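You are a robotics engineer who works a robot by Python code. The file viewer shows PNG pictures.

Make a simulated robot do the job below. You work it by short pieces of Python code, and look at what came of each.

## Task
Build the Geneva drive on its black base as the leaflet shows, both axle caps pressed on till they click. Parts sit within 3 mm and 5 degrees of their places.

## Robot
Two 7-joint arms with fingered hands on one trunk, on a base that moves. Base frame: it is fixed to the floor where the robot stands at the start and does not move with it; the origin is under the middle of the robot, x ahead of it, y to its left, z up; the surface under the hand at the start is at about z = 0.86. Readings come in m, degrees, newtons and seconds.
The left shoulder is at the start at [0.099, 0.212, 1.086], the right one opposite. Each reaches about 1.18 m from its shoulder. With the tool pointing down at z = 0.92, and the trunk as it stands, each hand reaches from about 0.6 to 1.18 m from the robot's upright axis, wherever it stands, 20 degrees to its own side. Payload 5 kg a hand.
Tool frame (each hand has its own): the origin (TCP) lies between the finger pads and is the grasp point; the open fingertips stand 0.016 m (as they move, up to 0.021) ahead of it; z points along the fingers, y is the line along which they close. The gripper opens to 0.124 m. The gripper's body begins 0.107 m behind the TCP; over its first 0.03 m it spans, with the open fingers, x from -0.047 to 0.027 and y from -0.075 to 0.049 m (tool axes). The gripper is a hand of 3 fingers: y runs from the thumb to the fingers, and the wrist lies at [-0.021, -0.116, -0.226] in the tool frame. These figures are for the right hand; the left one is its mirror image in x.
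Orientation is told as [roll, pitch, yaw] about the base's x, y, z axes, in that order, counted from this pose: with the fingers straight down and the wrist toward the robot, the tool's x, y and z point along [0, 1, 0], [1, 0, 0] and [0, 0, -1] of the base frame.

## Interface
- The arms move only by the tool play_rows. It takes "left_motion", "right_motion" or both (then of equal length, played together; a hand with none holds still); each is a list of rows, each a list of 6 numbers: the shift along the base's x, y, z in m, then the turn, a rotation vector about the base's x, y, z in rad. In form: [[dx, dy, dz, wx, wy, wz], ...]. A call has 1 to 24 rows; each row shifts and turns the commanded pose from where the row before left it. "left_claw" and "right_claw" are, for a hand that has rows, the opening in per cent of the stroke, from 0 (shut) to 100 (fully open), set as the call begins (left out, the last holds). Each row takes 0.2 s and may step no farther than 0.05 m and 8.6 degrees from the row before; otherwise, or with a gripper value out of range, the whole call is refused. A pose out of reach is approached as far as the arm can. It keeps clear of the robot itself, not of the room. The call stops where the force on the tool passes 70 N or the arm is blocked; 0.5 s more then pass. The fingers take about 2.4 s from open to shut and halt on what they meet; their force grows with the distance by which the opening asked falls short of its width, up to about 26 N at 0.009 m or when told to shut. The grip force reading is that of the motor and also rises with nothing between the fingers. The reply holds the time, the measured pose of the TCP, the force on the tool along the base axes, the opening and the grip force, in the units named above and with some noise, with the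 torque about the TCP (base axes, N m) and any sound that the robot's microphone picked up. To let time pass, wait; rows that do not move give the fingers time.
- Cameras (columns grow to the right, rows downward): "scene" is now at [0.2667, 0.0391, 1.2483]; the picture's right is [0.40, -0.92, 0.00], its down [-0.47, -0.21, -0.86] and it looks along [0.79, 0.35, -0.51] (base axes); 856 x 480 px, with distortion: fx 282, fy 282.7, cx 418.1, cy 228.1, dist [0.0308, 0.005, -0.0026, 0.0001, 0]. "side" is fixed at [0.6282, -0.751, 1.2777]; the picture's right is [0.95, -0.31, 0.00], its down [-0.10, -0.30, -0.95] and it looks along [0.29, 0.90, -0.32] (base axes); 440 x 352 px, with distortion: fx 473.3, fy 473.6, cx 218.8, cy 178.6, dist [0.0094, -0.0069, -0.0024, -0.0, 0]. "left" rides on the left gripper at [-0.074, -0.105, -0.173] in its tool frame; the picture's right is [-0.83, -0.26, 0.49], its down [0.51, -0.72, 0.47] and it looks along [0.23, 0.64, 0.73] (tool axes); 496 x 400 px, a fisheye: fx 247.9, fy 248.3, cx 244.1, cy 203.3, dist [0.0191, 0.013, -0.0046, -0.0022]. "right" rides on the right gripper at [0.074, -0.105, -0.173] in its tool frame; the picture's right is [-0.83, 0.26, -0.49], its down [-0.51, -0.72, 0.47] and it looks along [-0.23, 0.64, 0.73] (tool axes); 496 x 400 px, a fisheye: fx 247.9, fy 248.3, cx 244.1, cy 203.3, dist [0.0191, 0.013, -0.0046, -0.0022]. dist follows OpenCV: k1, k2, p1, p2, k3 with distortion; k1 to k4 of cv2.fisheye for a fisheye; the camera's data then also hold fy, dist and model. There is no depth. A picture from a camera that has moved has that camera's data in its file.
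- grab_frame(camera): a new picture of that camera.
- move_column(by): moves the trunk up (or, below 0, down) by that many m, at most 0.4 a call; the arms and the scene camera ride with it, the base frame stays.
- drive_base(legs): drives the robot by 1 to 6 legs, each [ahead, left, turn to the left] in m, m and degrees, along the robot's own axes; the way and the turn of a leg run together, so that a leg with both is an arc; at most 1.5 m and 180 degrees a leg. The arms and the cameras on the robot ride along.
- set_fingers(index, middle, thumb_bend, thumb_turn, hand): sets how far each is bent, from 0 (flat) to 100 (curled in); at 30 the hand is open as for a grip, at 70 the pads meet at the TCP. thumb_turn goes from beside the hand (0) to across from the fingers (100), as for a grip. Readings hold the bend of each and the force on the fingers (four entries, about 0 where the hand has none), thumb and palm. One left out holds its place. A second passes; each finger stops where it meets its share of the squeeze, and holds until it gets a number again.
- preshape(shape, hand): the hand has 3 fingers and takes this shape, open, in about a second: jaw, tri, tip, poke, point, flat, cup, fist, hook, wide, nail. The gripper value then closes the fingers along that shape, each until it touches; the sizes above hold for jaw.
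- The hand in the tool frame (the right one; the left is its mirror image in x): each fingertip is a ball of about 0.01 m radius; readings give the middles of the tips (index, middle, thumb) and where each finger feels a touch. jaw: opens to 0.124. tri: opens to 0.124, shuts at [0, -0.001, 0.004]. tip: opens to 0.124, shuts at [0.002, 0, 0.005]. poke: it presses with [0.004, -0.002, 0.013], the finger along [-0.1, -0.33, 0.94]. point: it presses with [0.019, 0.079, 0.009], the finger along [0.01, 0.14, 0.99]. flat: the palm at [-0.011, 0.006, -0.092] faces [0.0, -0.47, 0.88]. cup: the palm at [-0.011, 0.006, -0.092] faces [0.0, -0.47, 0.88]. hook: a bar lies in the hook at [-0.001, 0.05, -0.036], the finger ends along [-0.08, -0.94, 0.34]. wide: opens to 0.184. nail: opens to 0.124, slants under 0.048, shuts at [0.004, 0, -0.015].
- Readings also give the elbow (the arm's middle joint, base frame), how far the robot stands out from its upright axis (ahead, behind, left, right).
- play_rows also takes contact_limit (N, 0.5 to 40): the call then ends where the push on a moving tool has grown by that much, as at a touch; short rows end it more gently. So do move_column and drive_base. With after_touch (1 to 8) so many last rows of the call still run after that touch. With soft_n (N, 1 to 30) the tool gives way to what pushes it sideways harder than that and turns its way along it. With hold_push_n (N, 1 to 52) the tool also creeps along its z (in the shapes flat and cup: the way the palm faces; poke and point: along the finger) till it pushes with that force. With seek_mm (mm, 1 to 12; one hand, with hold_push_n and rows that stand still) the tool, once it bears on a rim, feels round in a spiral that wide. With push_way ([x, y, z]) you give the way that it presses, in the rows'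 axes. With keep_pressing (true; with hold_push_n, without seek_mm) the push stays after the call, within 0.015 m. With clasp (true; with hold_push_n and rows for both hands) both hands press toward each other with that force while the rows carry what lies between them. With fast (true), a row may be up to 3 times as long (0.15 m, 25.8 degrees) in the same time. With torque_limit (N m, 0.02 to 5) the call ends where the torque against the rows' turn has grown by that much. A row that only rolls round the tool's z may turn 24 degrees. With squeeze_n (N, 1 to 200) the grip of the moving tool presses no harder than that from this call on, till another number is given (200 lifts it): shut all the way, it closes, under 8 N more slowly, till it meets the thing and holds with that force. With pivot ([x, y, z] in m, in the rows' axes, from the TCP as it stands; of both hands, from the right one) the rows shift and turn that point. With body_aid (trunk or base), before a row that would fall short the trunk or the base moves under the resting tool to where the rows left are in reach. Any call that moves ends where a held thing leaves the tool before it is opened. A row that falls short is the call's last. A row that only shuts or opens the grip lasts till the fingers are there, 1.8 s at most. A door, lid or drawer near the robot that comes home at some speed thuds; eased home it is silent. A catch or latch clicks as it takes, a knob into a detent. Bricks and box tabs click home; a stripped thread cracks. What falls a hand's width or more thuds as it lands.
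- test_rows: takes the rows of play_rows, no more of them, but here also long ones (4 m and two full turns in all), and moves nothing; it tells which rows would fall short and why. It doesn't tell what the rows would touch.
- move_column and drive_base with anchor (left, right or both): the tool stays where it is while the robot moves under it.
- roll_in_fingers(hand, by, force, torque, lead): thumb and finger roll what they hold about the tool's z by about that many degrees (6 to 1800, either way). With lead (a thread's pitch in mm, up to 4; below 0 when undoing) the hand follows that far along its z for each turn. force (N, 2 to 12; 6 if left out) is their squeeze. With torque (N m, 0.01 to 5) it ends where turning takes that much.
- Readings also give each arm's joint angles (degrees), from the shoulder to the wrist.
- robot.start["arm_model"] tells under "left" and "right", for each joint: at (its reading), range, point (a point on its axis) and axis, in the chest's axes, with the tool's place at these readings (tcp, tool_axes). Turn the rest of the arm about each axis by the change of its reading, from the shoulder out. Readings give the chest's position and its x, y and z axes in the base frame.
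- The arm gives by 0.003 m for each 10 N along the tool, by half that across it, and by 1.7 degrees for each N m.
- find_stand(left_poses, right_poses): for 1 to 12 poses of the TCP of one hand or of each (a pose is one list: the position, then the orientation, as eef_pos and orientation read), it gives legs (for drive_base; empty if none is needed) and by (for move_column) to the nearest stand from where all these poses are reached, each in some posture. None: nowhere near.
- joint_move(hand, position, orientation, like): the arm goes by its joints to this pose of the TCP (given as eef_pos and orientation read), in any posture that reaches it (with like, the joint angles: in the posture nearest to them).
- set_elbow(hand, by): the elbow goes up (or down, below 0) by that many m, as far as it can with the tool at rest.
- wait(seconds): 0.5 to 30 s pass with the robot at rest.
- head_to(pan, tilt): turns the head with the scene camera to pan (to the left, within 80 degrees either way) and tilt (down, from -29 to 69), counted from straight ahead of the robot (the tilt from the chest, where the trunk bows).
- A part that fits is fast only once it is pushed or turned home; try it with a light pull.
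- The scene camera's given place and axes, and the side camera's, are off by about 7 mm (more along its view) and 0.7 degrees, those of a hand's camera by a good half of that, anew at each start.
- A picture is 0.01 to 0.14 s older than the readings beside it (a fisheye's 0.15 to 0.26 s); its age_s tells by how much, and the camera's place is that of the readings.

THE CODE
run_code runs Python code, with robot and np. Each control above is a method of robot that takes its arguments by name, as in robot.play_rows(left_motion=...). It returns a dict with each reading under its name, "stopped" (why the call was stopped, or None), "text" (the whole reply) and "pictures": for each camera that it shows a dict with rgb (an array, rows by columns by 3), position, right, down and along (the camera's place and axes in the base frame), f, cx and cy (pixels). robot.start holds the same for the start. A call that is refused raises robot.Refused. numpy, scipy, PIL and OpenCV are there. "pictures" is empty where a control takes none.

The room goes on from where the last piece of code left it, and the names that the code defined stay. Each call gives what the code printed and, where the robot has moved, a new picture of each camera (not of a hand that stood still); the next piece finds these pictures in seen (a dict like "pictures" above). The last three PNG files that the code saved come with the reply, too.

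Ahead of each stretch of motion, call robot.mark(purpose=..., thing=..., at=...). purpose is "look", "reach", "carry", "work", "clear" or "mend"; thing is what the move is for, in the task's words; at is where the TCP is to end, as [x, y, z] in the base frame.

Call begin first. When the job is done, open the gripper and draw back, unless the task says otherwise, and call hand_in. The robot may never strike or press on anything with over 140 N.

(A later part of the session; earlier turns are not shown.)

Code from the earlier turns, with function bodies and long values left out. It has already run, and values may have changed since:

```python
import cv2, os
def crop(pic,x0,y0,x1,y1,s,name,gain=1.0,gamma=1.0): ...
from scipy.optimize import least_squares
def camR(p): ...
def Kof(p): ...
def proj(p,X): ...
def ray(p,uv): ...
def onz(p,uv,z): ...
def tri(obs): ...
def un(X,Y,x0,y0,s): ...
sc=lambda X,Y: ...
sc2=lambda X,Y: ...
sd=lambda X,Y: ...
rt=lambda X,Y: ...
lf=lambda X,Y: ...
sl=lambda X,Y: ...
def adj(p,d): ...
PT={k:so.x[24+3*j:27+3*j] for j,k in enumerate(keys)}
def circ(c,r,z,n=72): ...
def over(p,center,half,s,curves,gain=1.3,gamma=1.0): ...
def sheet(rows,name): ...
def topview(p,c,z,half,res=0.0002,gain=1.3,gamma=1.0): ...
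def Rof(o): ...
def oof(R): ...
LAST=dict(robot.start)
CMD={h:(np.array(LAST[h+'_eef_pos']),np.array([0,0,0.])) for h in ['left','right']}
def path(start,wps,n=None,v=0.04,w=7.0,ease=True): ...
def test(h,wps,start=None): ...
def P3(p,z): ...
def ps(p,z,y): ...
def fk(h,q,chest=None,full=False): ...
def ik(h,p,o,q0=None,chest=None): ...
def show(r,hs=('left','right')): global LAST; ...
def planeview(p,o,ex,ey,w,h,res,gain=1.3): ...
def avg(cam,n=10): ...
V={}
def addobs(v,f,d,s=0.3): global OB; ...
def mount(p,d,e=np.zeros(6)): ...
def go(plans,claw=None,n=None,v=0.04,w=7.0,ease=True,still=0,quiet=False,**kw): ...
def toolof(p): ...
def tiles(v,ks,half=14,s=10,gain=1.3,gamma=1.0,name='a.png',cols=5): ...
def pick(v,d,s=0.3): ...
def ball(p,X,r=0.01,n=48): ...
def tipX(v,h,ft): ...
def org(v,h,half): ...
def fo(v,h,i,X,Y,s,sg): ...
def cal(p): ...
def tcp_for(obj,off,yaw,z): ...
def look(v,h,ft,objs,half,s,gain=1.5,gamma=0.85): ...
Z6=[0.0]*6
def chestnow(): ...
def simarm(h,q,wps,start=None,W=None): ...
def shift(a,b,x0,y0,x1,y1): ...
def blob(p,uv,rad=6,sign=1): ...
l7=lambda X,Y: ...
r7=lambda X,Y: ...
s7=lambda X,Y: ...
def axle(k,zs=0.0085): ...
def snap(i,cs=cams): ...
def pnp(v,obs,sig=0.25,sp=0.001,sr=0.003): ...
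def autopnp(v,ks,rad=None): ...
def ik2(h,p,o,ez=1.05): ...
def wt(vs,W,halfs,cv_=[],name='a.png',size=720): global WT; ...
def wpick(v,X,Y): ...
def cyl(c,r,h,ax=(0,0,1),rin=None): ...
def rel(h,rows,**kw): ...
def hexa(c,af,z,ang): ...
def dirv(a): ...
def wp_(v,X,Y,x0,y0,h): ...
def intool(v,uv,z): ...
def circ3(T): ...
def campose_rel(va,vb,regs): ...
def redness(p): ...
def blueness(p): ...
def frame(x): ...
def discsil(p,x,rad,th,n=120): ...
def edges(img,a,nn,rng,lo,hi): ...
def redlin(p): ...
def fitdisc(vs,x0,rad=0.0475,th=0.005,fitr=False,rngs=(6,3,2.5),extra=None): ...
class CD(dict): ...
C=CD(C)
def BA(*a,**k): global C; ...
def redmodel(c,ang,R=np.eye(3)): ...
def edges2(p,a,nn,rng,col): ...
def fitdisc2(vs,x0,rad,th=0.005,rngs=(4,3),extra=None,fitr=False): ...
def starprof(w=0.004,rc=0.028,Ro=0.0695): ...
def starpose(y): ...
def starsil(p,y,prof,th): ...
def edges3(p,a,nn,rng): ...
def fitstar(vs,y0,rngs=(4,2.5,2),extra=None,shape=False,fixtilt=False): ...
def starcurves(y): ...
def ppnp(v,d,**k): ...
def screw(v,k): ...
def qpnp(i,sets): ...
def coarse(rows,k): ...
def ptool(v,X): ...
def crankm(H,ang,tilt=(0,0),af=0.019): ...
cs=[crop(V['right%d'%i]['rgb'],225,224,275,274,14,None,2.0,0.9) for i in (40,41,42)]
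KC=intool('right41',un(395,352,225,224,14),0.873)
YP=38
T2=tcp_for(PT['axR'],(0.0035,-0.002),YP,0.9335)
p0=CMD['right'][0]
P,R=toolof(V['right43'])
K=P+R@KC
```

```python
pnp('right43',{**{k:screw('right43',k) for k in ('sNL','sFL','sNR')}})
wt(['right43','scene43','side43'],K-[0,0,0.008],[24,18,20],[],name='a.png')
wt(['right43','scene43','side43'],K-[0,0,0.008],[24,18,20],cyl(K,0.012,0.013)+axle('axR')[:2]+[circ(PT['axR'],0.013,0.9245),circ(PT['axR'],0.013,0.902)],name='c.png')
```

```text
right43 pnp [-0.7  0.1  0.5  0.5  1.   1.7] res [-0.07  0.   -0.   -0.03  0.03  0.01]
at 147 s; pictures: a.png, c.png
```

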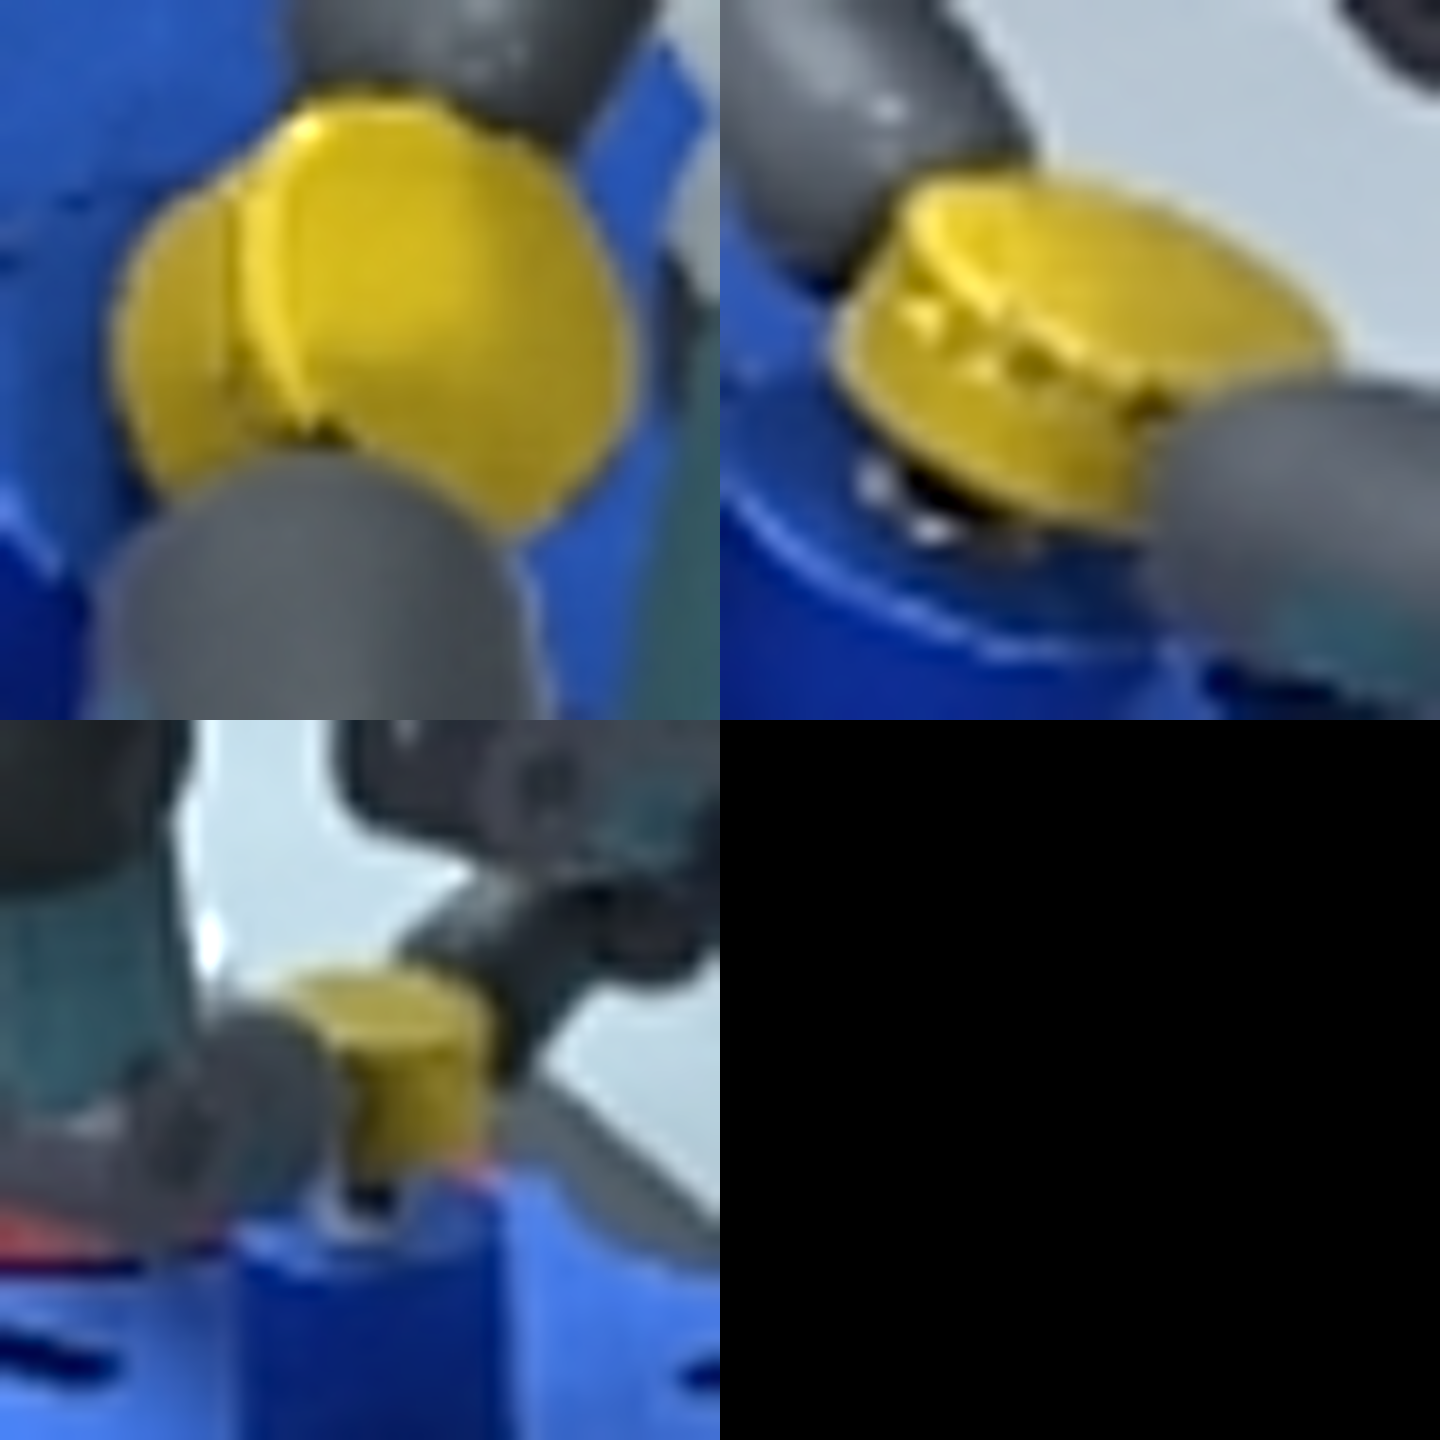

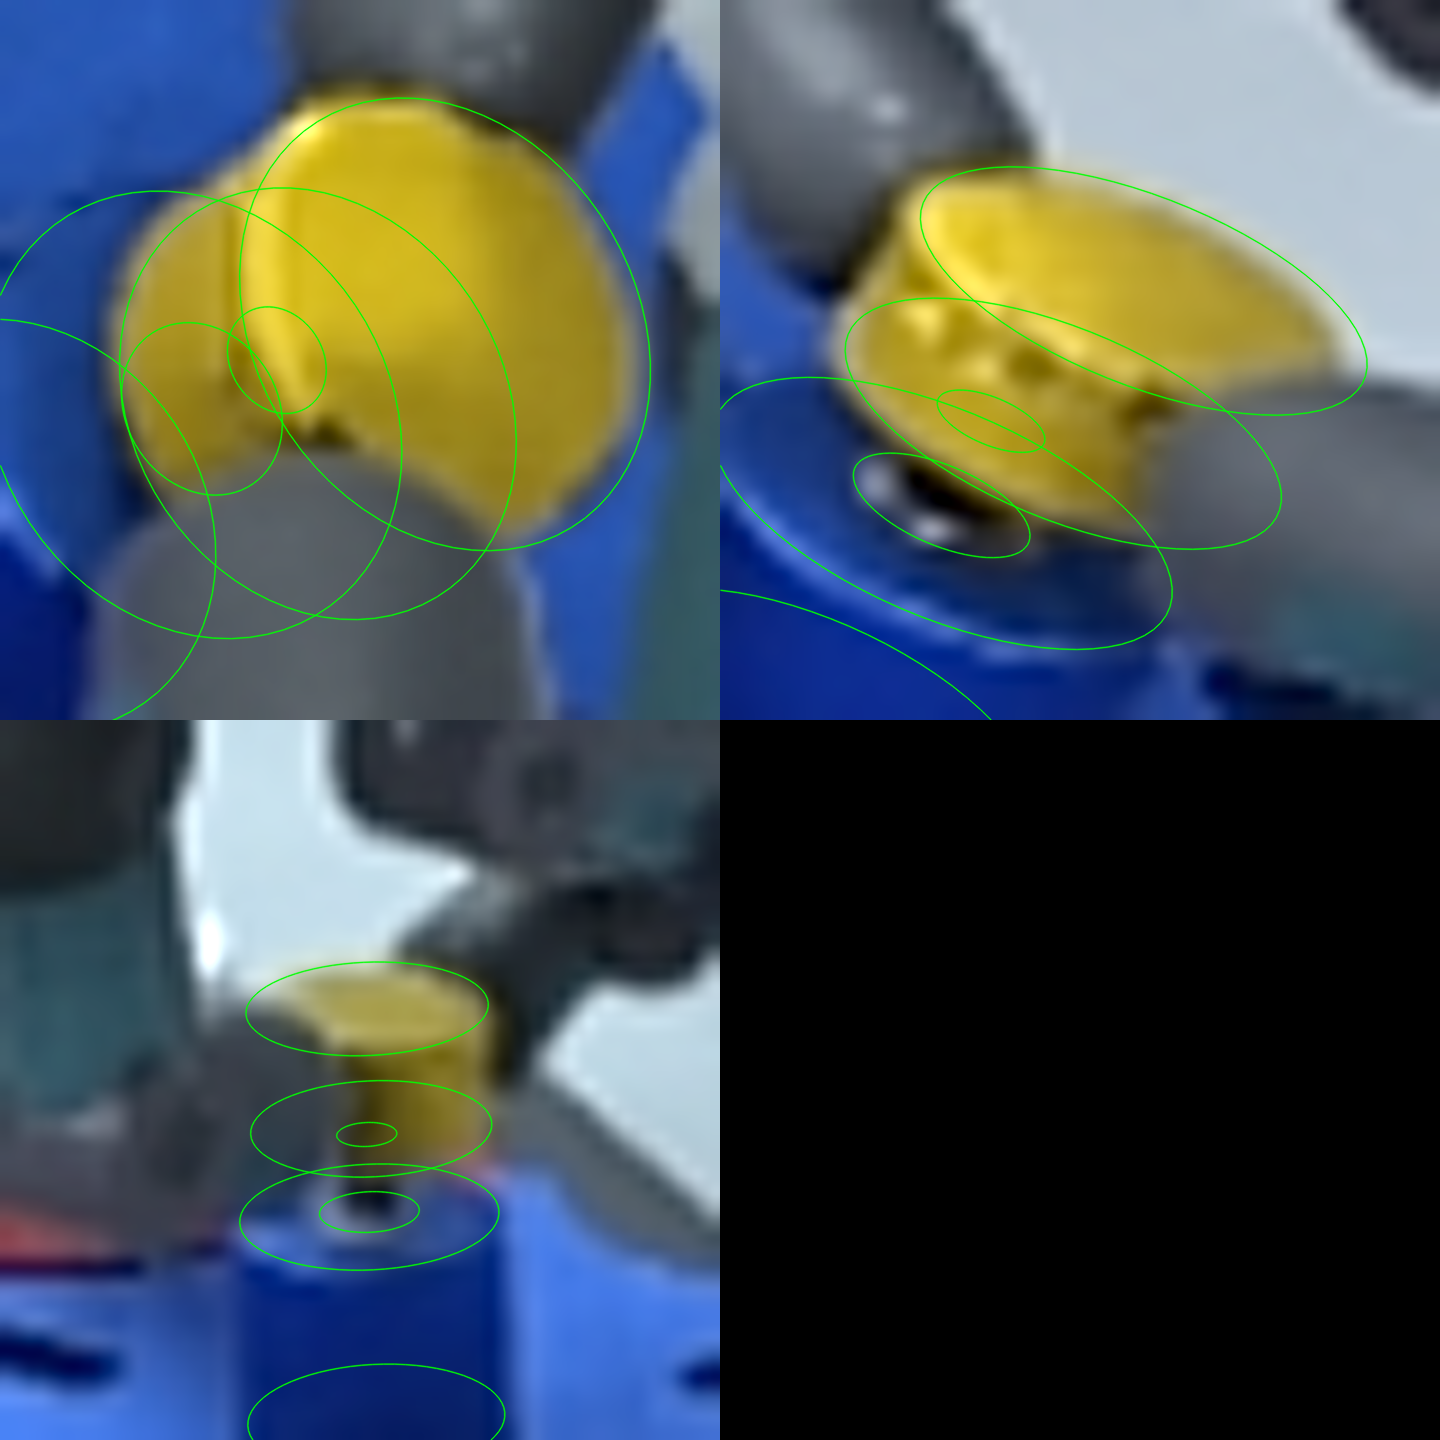

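```python
def hull_d(p,top,ax,r,h,uv):
    cs=cyl(top,r,h,ax); q=proj(p,np.vstack(cs)); hl=cv2.convexHull((q*64).astype(np.float32))
    return np.array([-cv2.pointPolygonTest(hl,(float(u*64),float(w*64)),True)/64 for u,w in uv])
def fitcap(obs,K0,r=None,h=None,st=0.15,up=False):
    def f(x):
        ax=np.array([x[3],x[4],1.]); rr=r or x[5]; hh=h or x[6]
        return np.r_[np.concatenate([hull_d(C[v],x[:3],ax,rr,hh,uv) for v,uv in obs.items()])/0.3,x[3:5]/(0.001 if up else st),(x[5]-0.012)/0.001,(x[6]-0.013)/0.001]
    s=least_squares(f,np.r_[K0,0,0,0.012,0.013],x_scale=[1e-3]*3+[0.05]*2+[1e-3]*2,diff_step=None,jac=lambda x:np.array([(f(x+e)-f(x-e))/(2*e.sum()) for e in np.diag([1e-4]*3+[5e-3]*2+[1e-4]*2)]).T)
    x=s.x; ax=np.array([x[3],x[4],1.]); ax/=np.linalg.norm(ax); hh=h or x[6]; B=x[:3]-hh*ax
    sd=np.sqrt(np.diag(np.linalg.inv(s.jac.T@s.jac)))
    print('top',np.round(x[:3],4),'bottom',np.round(B,4),'tilt deg',np.round(np.degrees(x[3:5]),1),'r,h',np.round(x[5:],4),'rms',np.round(np.std(s.fun[:-4])*0.3,2),'sd',np.round(sd[:3]*1000,2),np.round(np.degrees(sd[3:5]),1))
    return x[:3],B,ax,(r or x[5]),hh
pk={'right43':[(112,345),(122,280),(150,222),(200,185),(245,158),(285,115),(340,92),(560,175),(600,240),(628,310),(636,370),(622,440),(580,490),(535,530),(125,420),(150,480)],
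'scene43':[(835,340),(850,395),(900,450),(960,492),(1030,520),(1100,535),(870,265),(900,200),(950,175),(1040,168),(1130,188),(1220,228),(1290,280),(1335,335)],
'side43':[(300,980),(380,966),(450,980),(488,1020),(490,1090),(485,1140),(430,1172),(370,1180)]}
ob={v:[wpick(v,*u) for u in us] for v,us in pk.items()}
Kt,Kb,ax,rr,hh=fitcap(ob,K); print('bottom-axle',np.round((Kb-PT['axR'])*1000,1))
wt(['right43','scene43','side43'],K-[0,0,0.008],[24,18,20],cyl(Kt,rr,hh,ax)+axle('axR')[:2],name='c.png')
```

```text
top [0.7813 0.0237 0.9475] bottom [0.7815 0.0237 0.9351] tilt deg [-1.   0.3] r,h [0.012  0.0124] rms 0.21 sd [0.25 0.11 0.25] [1.8 1. ]
bottom-axle [ 0.2 -2.3  1.7]
at 147 s; pictures: c.png
```

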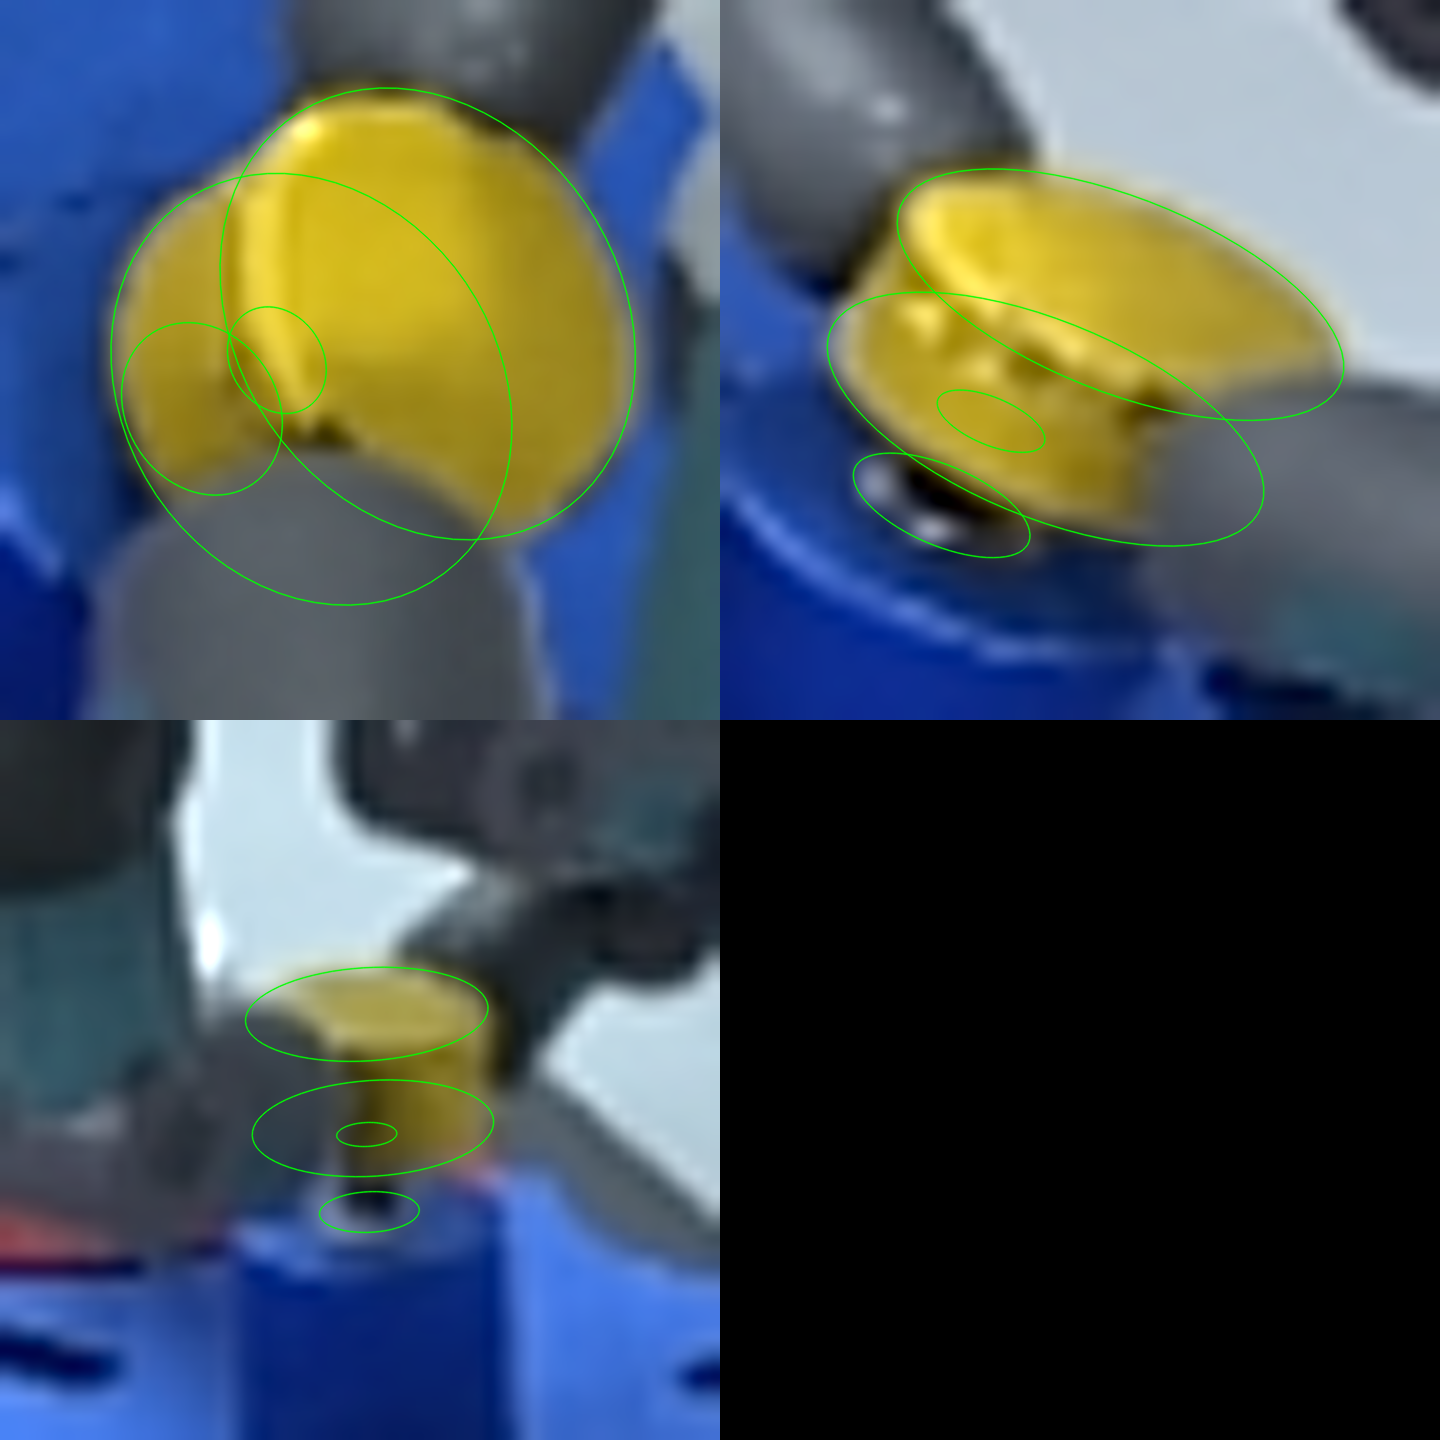

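```python
r=rel('right',[[-0.0001,0.0012,0],[-0.0001,0.001,0],Z6,Z6])
snap(44)
qpnp(44,dict(scene=['sNL','sFL','sNR'],side=['sNL','sNR','sFR'],right=['sNL','sFL','sNR']))
KT=ptool('right43',Kt); print(KT)
def intoW(v,Xt):
    P,R=toolof(V[v]); q=cal(V[v]); d=camR(q)@(P+R@Xt-q['position']); return C[v]['position']+camR(C[v]).T@d
K=intoW('right44',KT); print(np.round((K-PT['axR'])*1000,1))
wt(['right44','scene44','side44'],K-[0,0,0.008],[24,18,20],cyl(K,rr,hh,ax)+axle('axR')[:2],name='c.png')
```

```text
t 148.1 stopped None
  right_eef_pos: [0.7837, 0.026, 0.93]
  right_orientation: [-0.1, 0.4, 37.6]
  right_ft_force: [-0.1, 0.2, -0.6]
  right_mean force: [0.23, 0.09, -0.23]
  right_ft_torque: [-0.01, -0.01, -0.02]
  right_gripper_width: 0.0173
  right_grip_force: 9.7
  right_shape: nail
  right_bend: [73.0, 100.0, 50.0, 100.0]
  right_finger forces: [7.7, 0.0, 0.0, 0.0, 7.7, 0.1]
  right_fingertips: [[0.0046, 0.0168, -0.0154], [-0.0127, -0.003, -0.0715], [0.0025, -0.022, -0.0156]]
  right_touch: [[0.0029, 0.0103, -0.0117], -, [0.004, -0.0133, -0.0159]]
  right_joint angles: [148.3, 58.2, -106.8, 124.1, 75.4, -57.4, 45.5]
  right_elbow: [0.5588, -0.4751, 1.1841]
  right joints allow a turn about the tool's z of: [130.0, -210.0]
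scene44 pnp [ 0.   0.1  0.1  0.1  0.1 -0.6] res [-0.05 -0.09  0.02  0.08  0.02  0.01]
side44 pnp [-0.1  0.3  0.1 -0.6 -0.8 -0.1] res [ 0.11  0.18 -0.1  -0.12 -0.01 -0.05]
right44 pnp [-0.6 -0.2 -0.1 -0.6  1.4  0.9] res [-0.12  0.01  0.06  0.05  0.02 -0.04]
[ 0.0029 -0.0014 -0.0167]
[ 0.4  0.7 15.2]
at 148 s; pictures: scene, side, c.png
```

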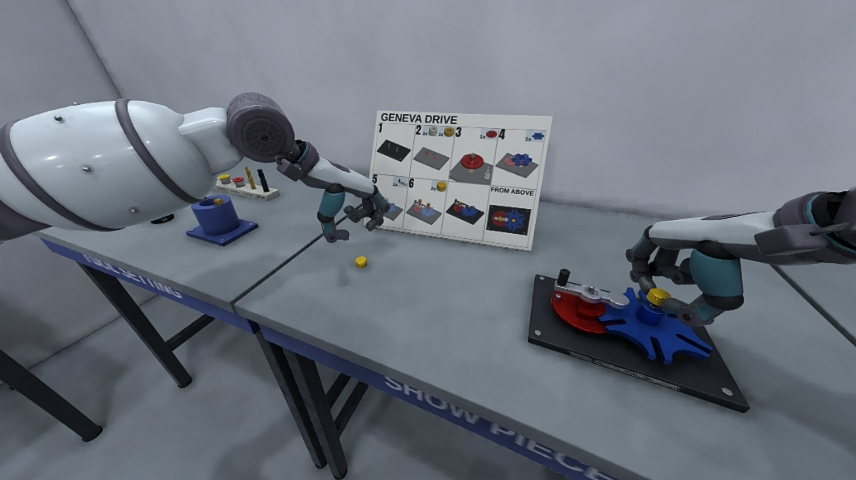

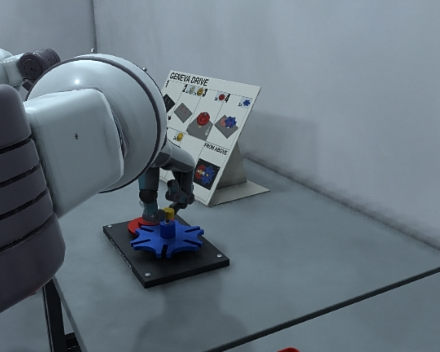

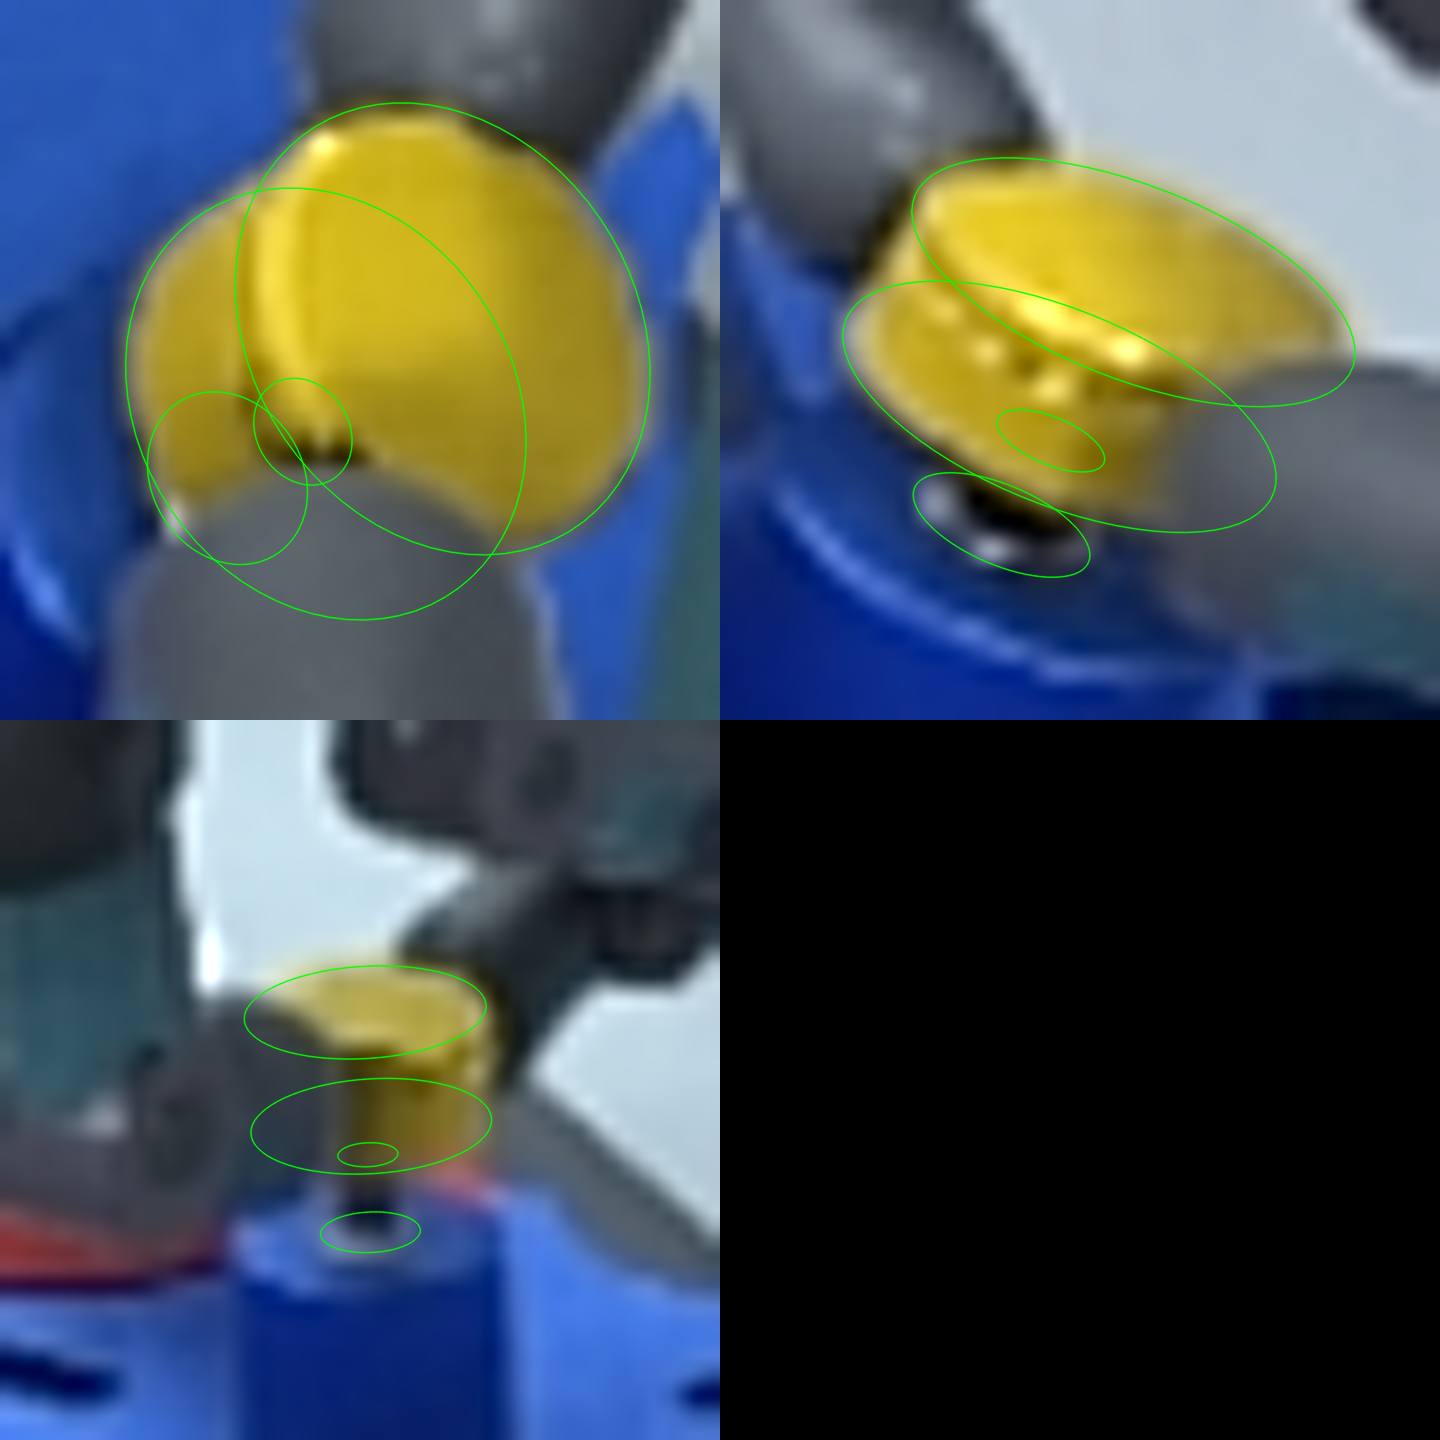

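```python
r=rel('right',[[-0.0004,-0.0004,-0.001]]+[[0,0,-0.0015]]*8+[Z6],contact_limit=3)
snap(45)
qpnp(45,dict(scene=['sNL','sFL','sNR'],side=['sNL','sNR','sFR'],right=['sNL','sFL','sNR']))
K=intoW('right45',KT); print(np.round((K-PT['axR'])*1000,1))
wt(['right45','scene45','side45'],K-[0,0,0.008],[24,18,20],cyl(K,rr,hh,ax)+axle('axR')[:2],name='c.png')
```

```text
t 150.5 stopped stopped in row 9 (right hand): the force on the tool changed by as much as was asked; the commanded pose now lies on the row's line, as far along as the tool got
  right_eef_pos: [0.7834, 0.0235, 0.9235]
  right_orientation: [-0.1, 0.3, 37.6]
  right_ft_force: [0.2, 0.1, 0.2]
  right_ft_torque: [-0.03, 0.01, -0.01]
  right_gripper_width: 0.0173
  right_grip_force: 9.7
  right_shape: nail
  right_bend: [73.0, 100.0, 50.0, 100.0]
  right_finger forces: [8.3, 0.1, 0.0, 0.0, 7.7, 0.0]
  right_fingertips: [[0.0046, 0.0168, -0.0154], [-0.0127, -0.003, -0.0715], [0.0025, -0.022, -0.0156]]
  right_touch: [[0.003, 0.0095, -0.0117], -, [0.0032, -0.0138, -0.0171]]
  right_joint angles: [147.4, 58.4, -106.9, 124.4, 74.3, -57.1, 46.0]
  right_elbow: [0.5597, -0.477, 1.1836]
  right joints allow a turn about the tool's z of: [130.0, -210.0]
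  stopped in row 9 (right hand): the force on the tool changed by as much as was asked; the commanded pose now lies on the row's line, as far along as the tool got
scene45 pnp [-0.1  0.1  0.1  0.1  0.2 -0.7] res [-0.06 -0.09  0.02  0.07  0.03  0.01]
side45 pnp [-0.1  0.3  0.1 -0.6 -0.7 -0.2] res [ 0.11  0.16 -0.09 -0.11 -0.01 -0.05]
right45 pnp [ 0.5  0.4 -0.2  0.3 -0.   0.3] res [-0.11 -0.05  0.07  0.12  0.03 -0.09]
[-0.2  0.4  6.6]
at 150 s; pictures: scene, right, side, c.png
```

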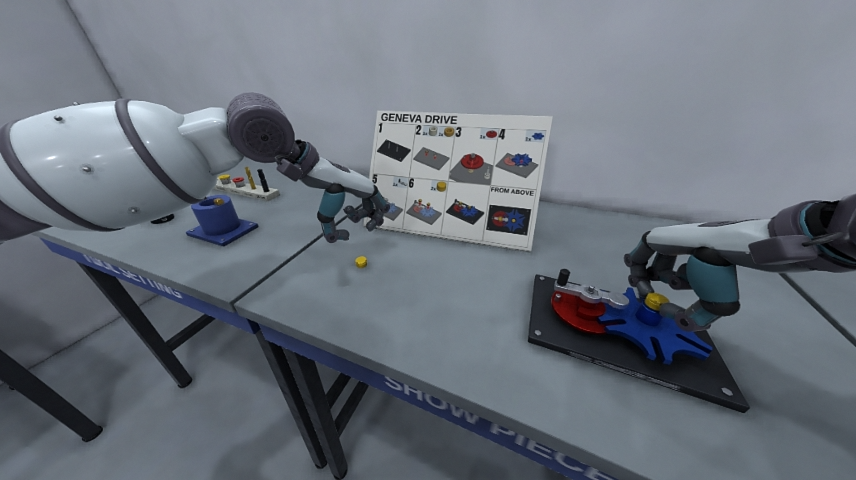

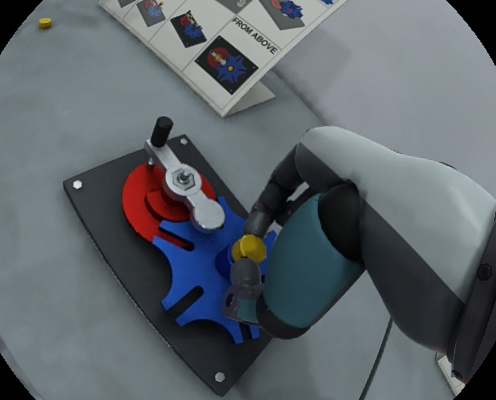

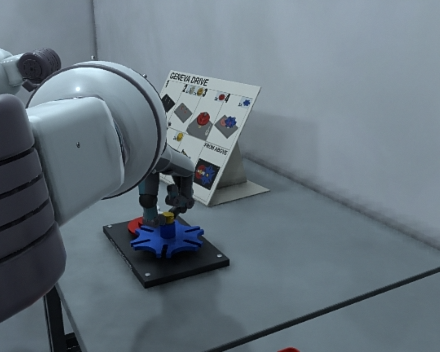

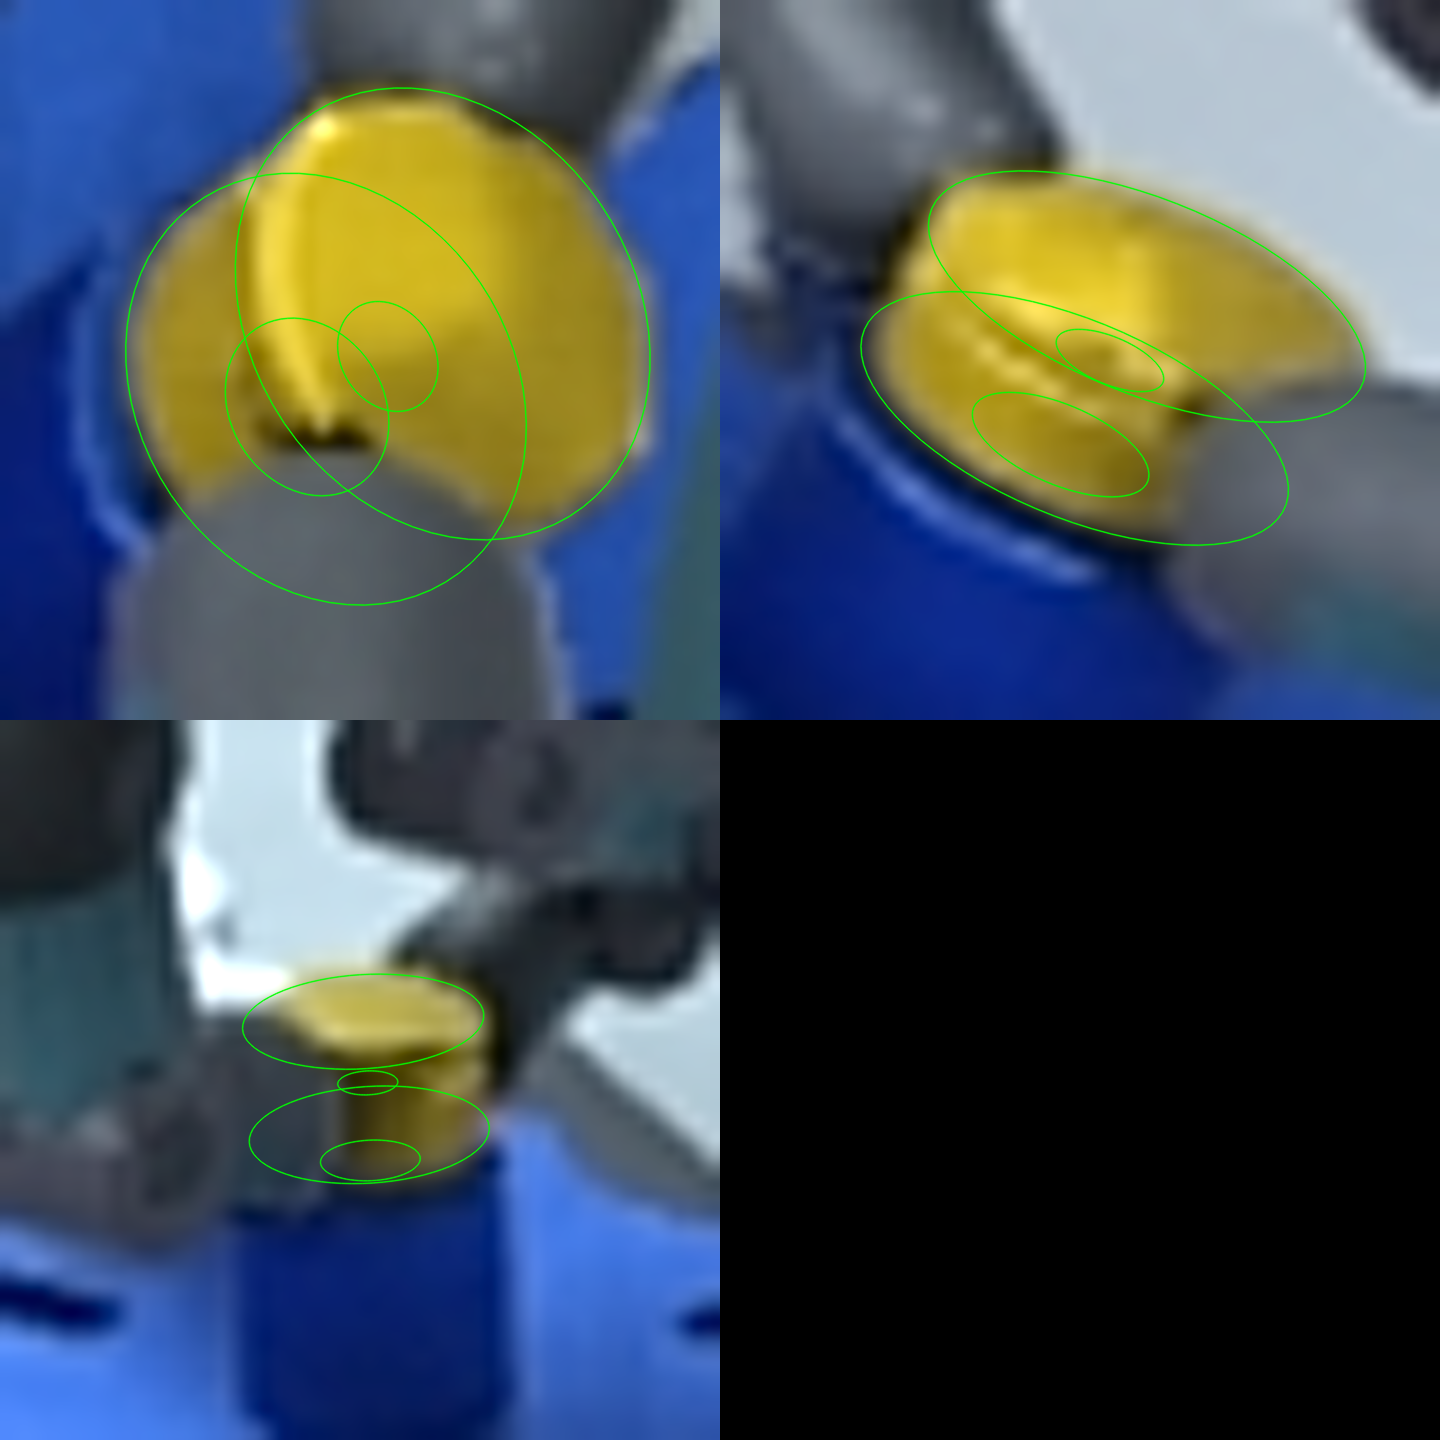

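```python
p0=CMD['right'][0]
robot.mark(purpose='work',thing='yellow axle cap',at=[p0[0],p0[1],0.9195])
r=rel('right',[Z6]*8,squeeze_n=20,hold_push_n=15)
snap(46)
qpnp(46,dict(scene=['sNL','sFL','sNR'],side=['sNL','sNR','sFR'],right=['sNL','sFL','sNR']))
K=intoW('right46',KT); print(np.round((K-PT['axR'])*1000,1))
Kref=PT['axR']+[0,0,0.0036]
wt(['right46','scene46','side46'],Kref-[0,0,0.008],[24,18,20],cyl(Kref,rr,hh),name='c.png')
```

```text
t 152.2 stopped None
  right_eef_pos: [0.784, 0.0257, 0.9191]
  right_orientation: [0.0, -0.2, 37.4]
  right_ft_force: [3.8, -1.9, 13.5]
  right_mean force: [2.57, -1.4, 11.36]
  right_ft_torque: [0.12, -0.01, -0.01]
  right_gripper_width: 0.018
  right_grip_force: 20.0
  right_shape: nail
  right_bend: [74.0, 100.0, 50.0, 100.0]
  right_finger forces: [23.9, 0.0, 0.0, 0.0, 20.0, 0.0]
  right_fingertips: [[0.0059, 0.0165, -0.0156], [-0.0127, -0.003, -0.0715], [0.0015, -0.0209, -0.0179]]
  right_touch: [[0.0039, 0.0107, -0.0101], -, [0.0034, -0.0127, -0.0177]]
  right_joint angles: [146.7, 58.5, -106.7, 124.5, 73.4, -56.7, 46.4]
  right_elbow: [0.5558, -0.4784, 1.1781]
  right joints allow a turn about the tool's z of: [130.0, -210.0]
scene46 pnp [ 0.1 -0.   0.   0.2  0.  -0.9] res [-0.02 -0.07  0.03  0.05 -0.    0.02]
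side46 pnp [-0.   0.3  0.1 -0.5 -0.7 -0.1] res [ 0.09  0.15 -0.07 -0.1  -0.01 -0.04]
right46 pnp [-0.  -0.  -0.3 -0.   0.8 -1.8] res [-0.09 -0.04  0.11  0.11 -0.02 -0.04]
[0.  0.5 3.1]
at 152 s; pictures: scene, right, side, c.png
```

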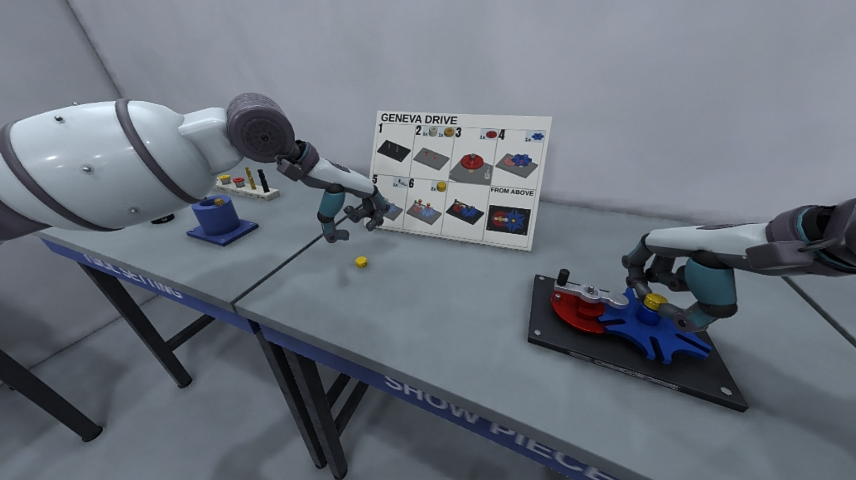

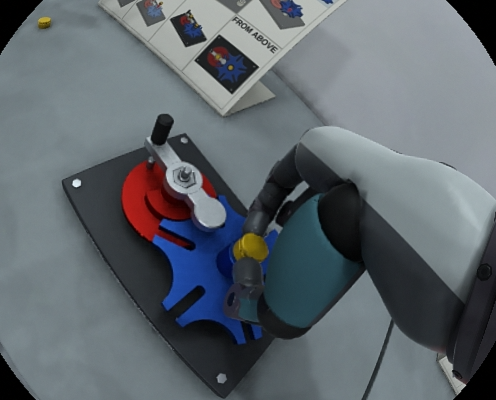

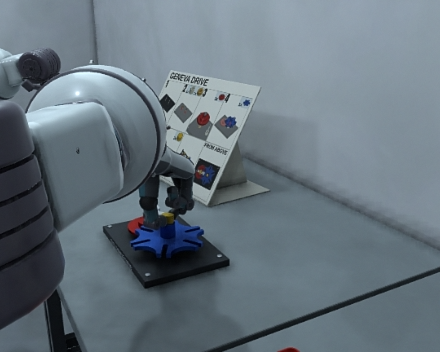

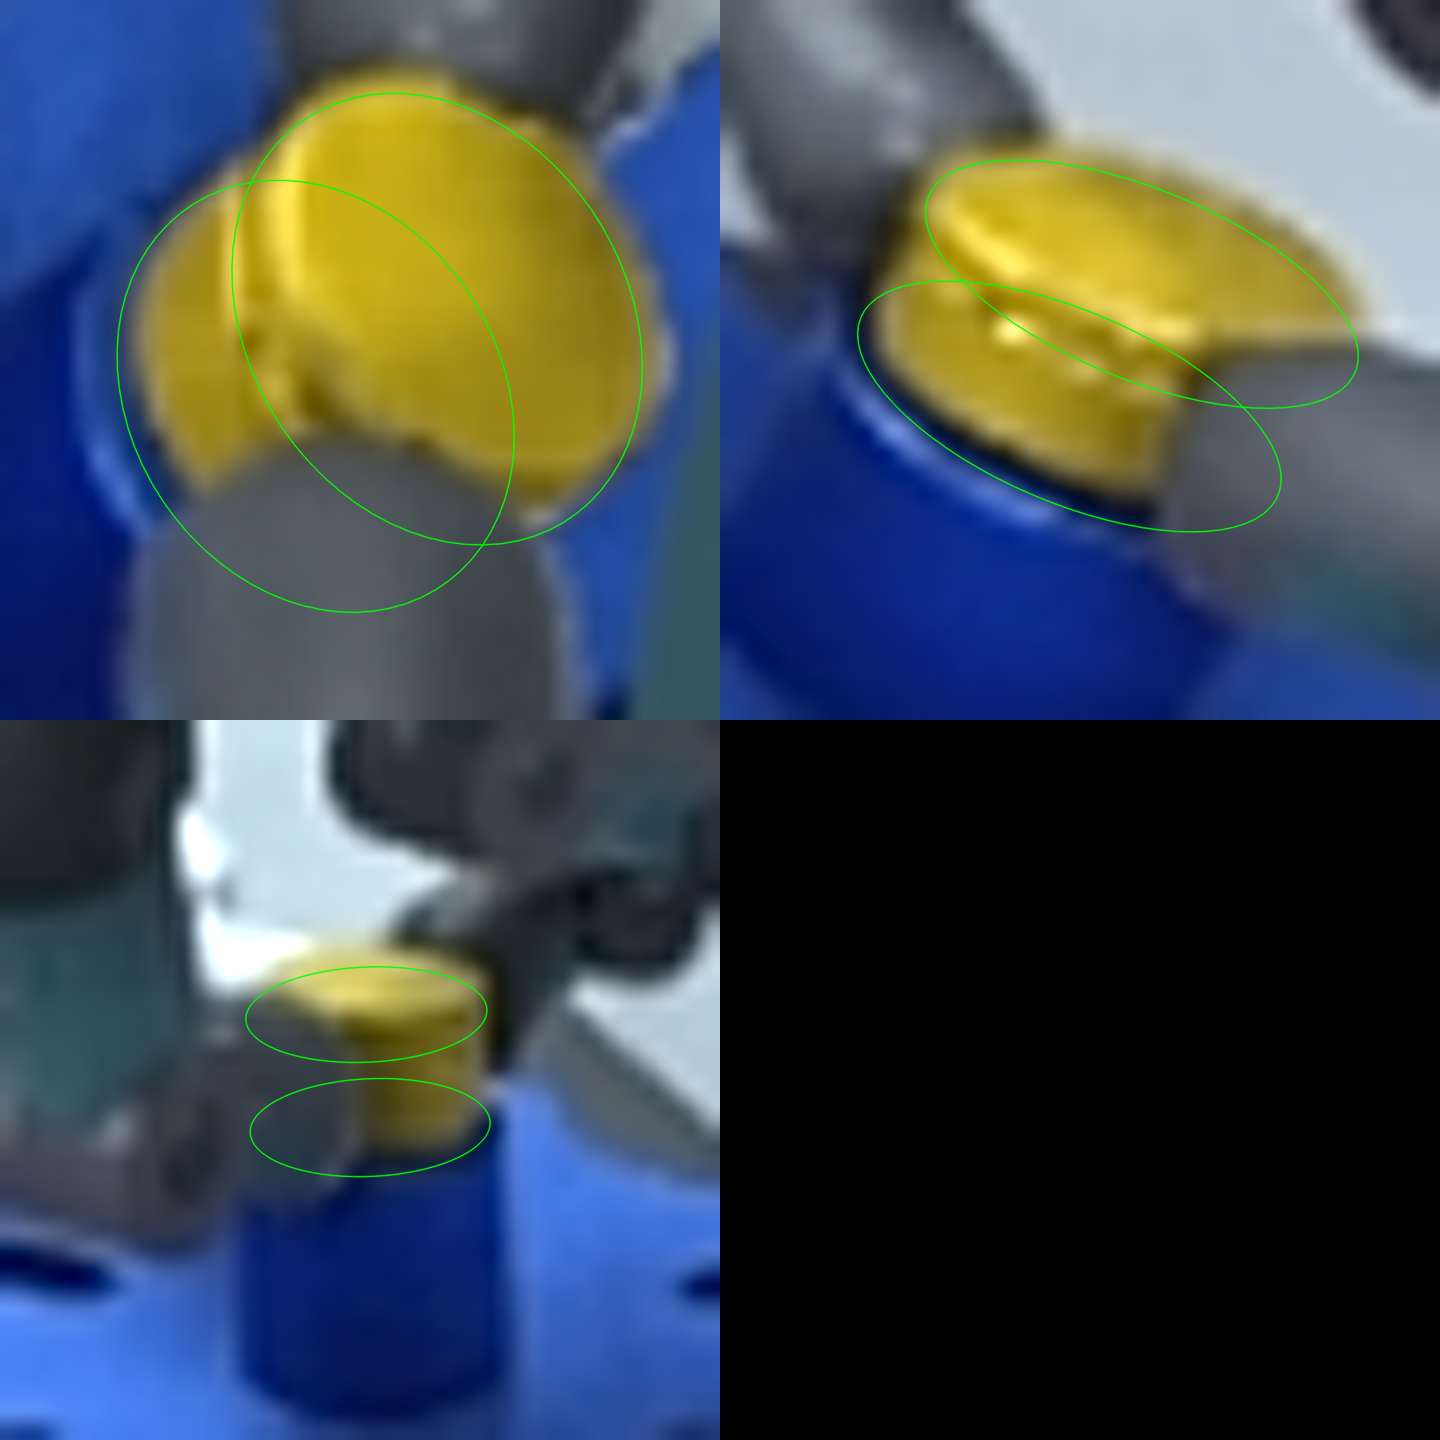

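```python
robot.mark(purpose='work',thing='yellow axle cap',at=[p0[0],p0[1],0.932])
r=rel('right',[[0,0,0.001],[0,0,0.001],[0,0,0.002],[0,0,0.005],[0,0,0.007],[0,0,0.006],[0,0,0.003]],right_claw=27)
r=rel('right',[Z6]*3,right_claw=0,squeeze_n=200)
snap(47)
qpnp(47,dict(scene=['sNL','sFL','sNR'],side=['sNL','sNR','sFR'],right=['sNL','sFL','sNR']))
wt(['right47','scene47','side47'],Kref,[45,30,30],cyl(Kref+[0,0,0.0025],rr,hh),name='c.png')
for t in LAST['right_fingertips']: print(np.round((intoW('right47',np.array(t))-PT['axR'])*1000,1))
```

```text
t 154.0 stopped None
  right_eef_pos: [0.7813, 0.0258, 0.9378]
  right_orientation: [-0.1, 0.2, 37.6]
  right_ft_force: [-0.1, 0.8, 0.3]
  right_ft_torque: [0.03, 0.02, -0.01]
  right_gripper_width: 0.0347
  right_grip_force: 0.0
  right_shape: nail
  right_bend: [70.0, 93.0, 50.0, 100.0]
  right_finger forces: [0.0, 0.1, 0.0, 0.0, 0.0, 0.0]
  right_fingertips: [[0.004, 0.0272, -0.0139], [-0.0131, -0.0042, -0.057], [0.0033, -0.0281, -0.0165]]
  right_joint angles: [147.7, 58.5, -105.2, 124.3, 75.9, -58.5, 45.2]
  right_elbow: [0.5554, -0.477, 1.1815]
  right joints allow a turn about the tool's z of: [130.0, -210.0]
t 156.5 stopped None
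  right_eef_pos: [0.7811, 0.0256, 0.9367]
  right_orientation: [-0.1, 0.3, 37.6]
  right_ft_force: [0.5, -0.9, -0.5]
  right_mean force: [0.44, 0.33, 0.41]
  right_ft_torque: [-0.02, -0.02, 0.01]
  right_gripper_width: 0.0006
  right_grip_force: 25.8
  right_shape: nail
  right_bend: [76.0, 96.0, 57.0, 100.0]
  right_finger forces: [0.1, 0.0, 0.0, 0.0, 0.0, 0.0]
  right_fingertips: [[0.0055, 0.0092, -0.0167], [-0.0131, -0.0045, -0.063], [0.0029, -0.0056, -0.0184]]
  right_joint angles: [147.6, 58.5, -105.2, 124.3, 75.9, -58.5, 45.2]
  right_elbow: [0.5554, -0.477, 1.1815]
  right joints allow a turn about the tool's z of: [130.0, -210.0]
scene47 pnp [-0.   0.1  0.1  0.   0.1 -0.6] res [-0.04 -0.09  0.01  0.07  0.02  0.01]
side47 pnp [-0.1  0.3  0.1 -0.6 -0.7 -0.2] res [ 0.13  0.16 -0.11 -0.1  -0.01 -0.06]
right47 pnp [-0.5 -0.4 -0.1 -0.9  1.2  0. ] res [-0.13  0.02  0.11  0.06  0.01 -0.04]
[ 5.3  9.  20.8]
[  5.9 -13.9  67.2]
[-4.9 -2.1 22.6]
at 157 s; pictures: scene, right, side, c.png
```

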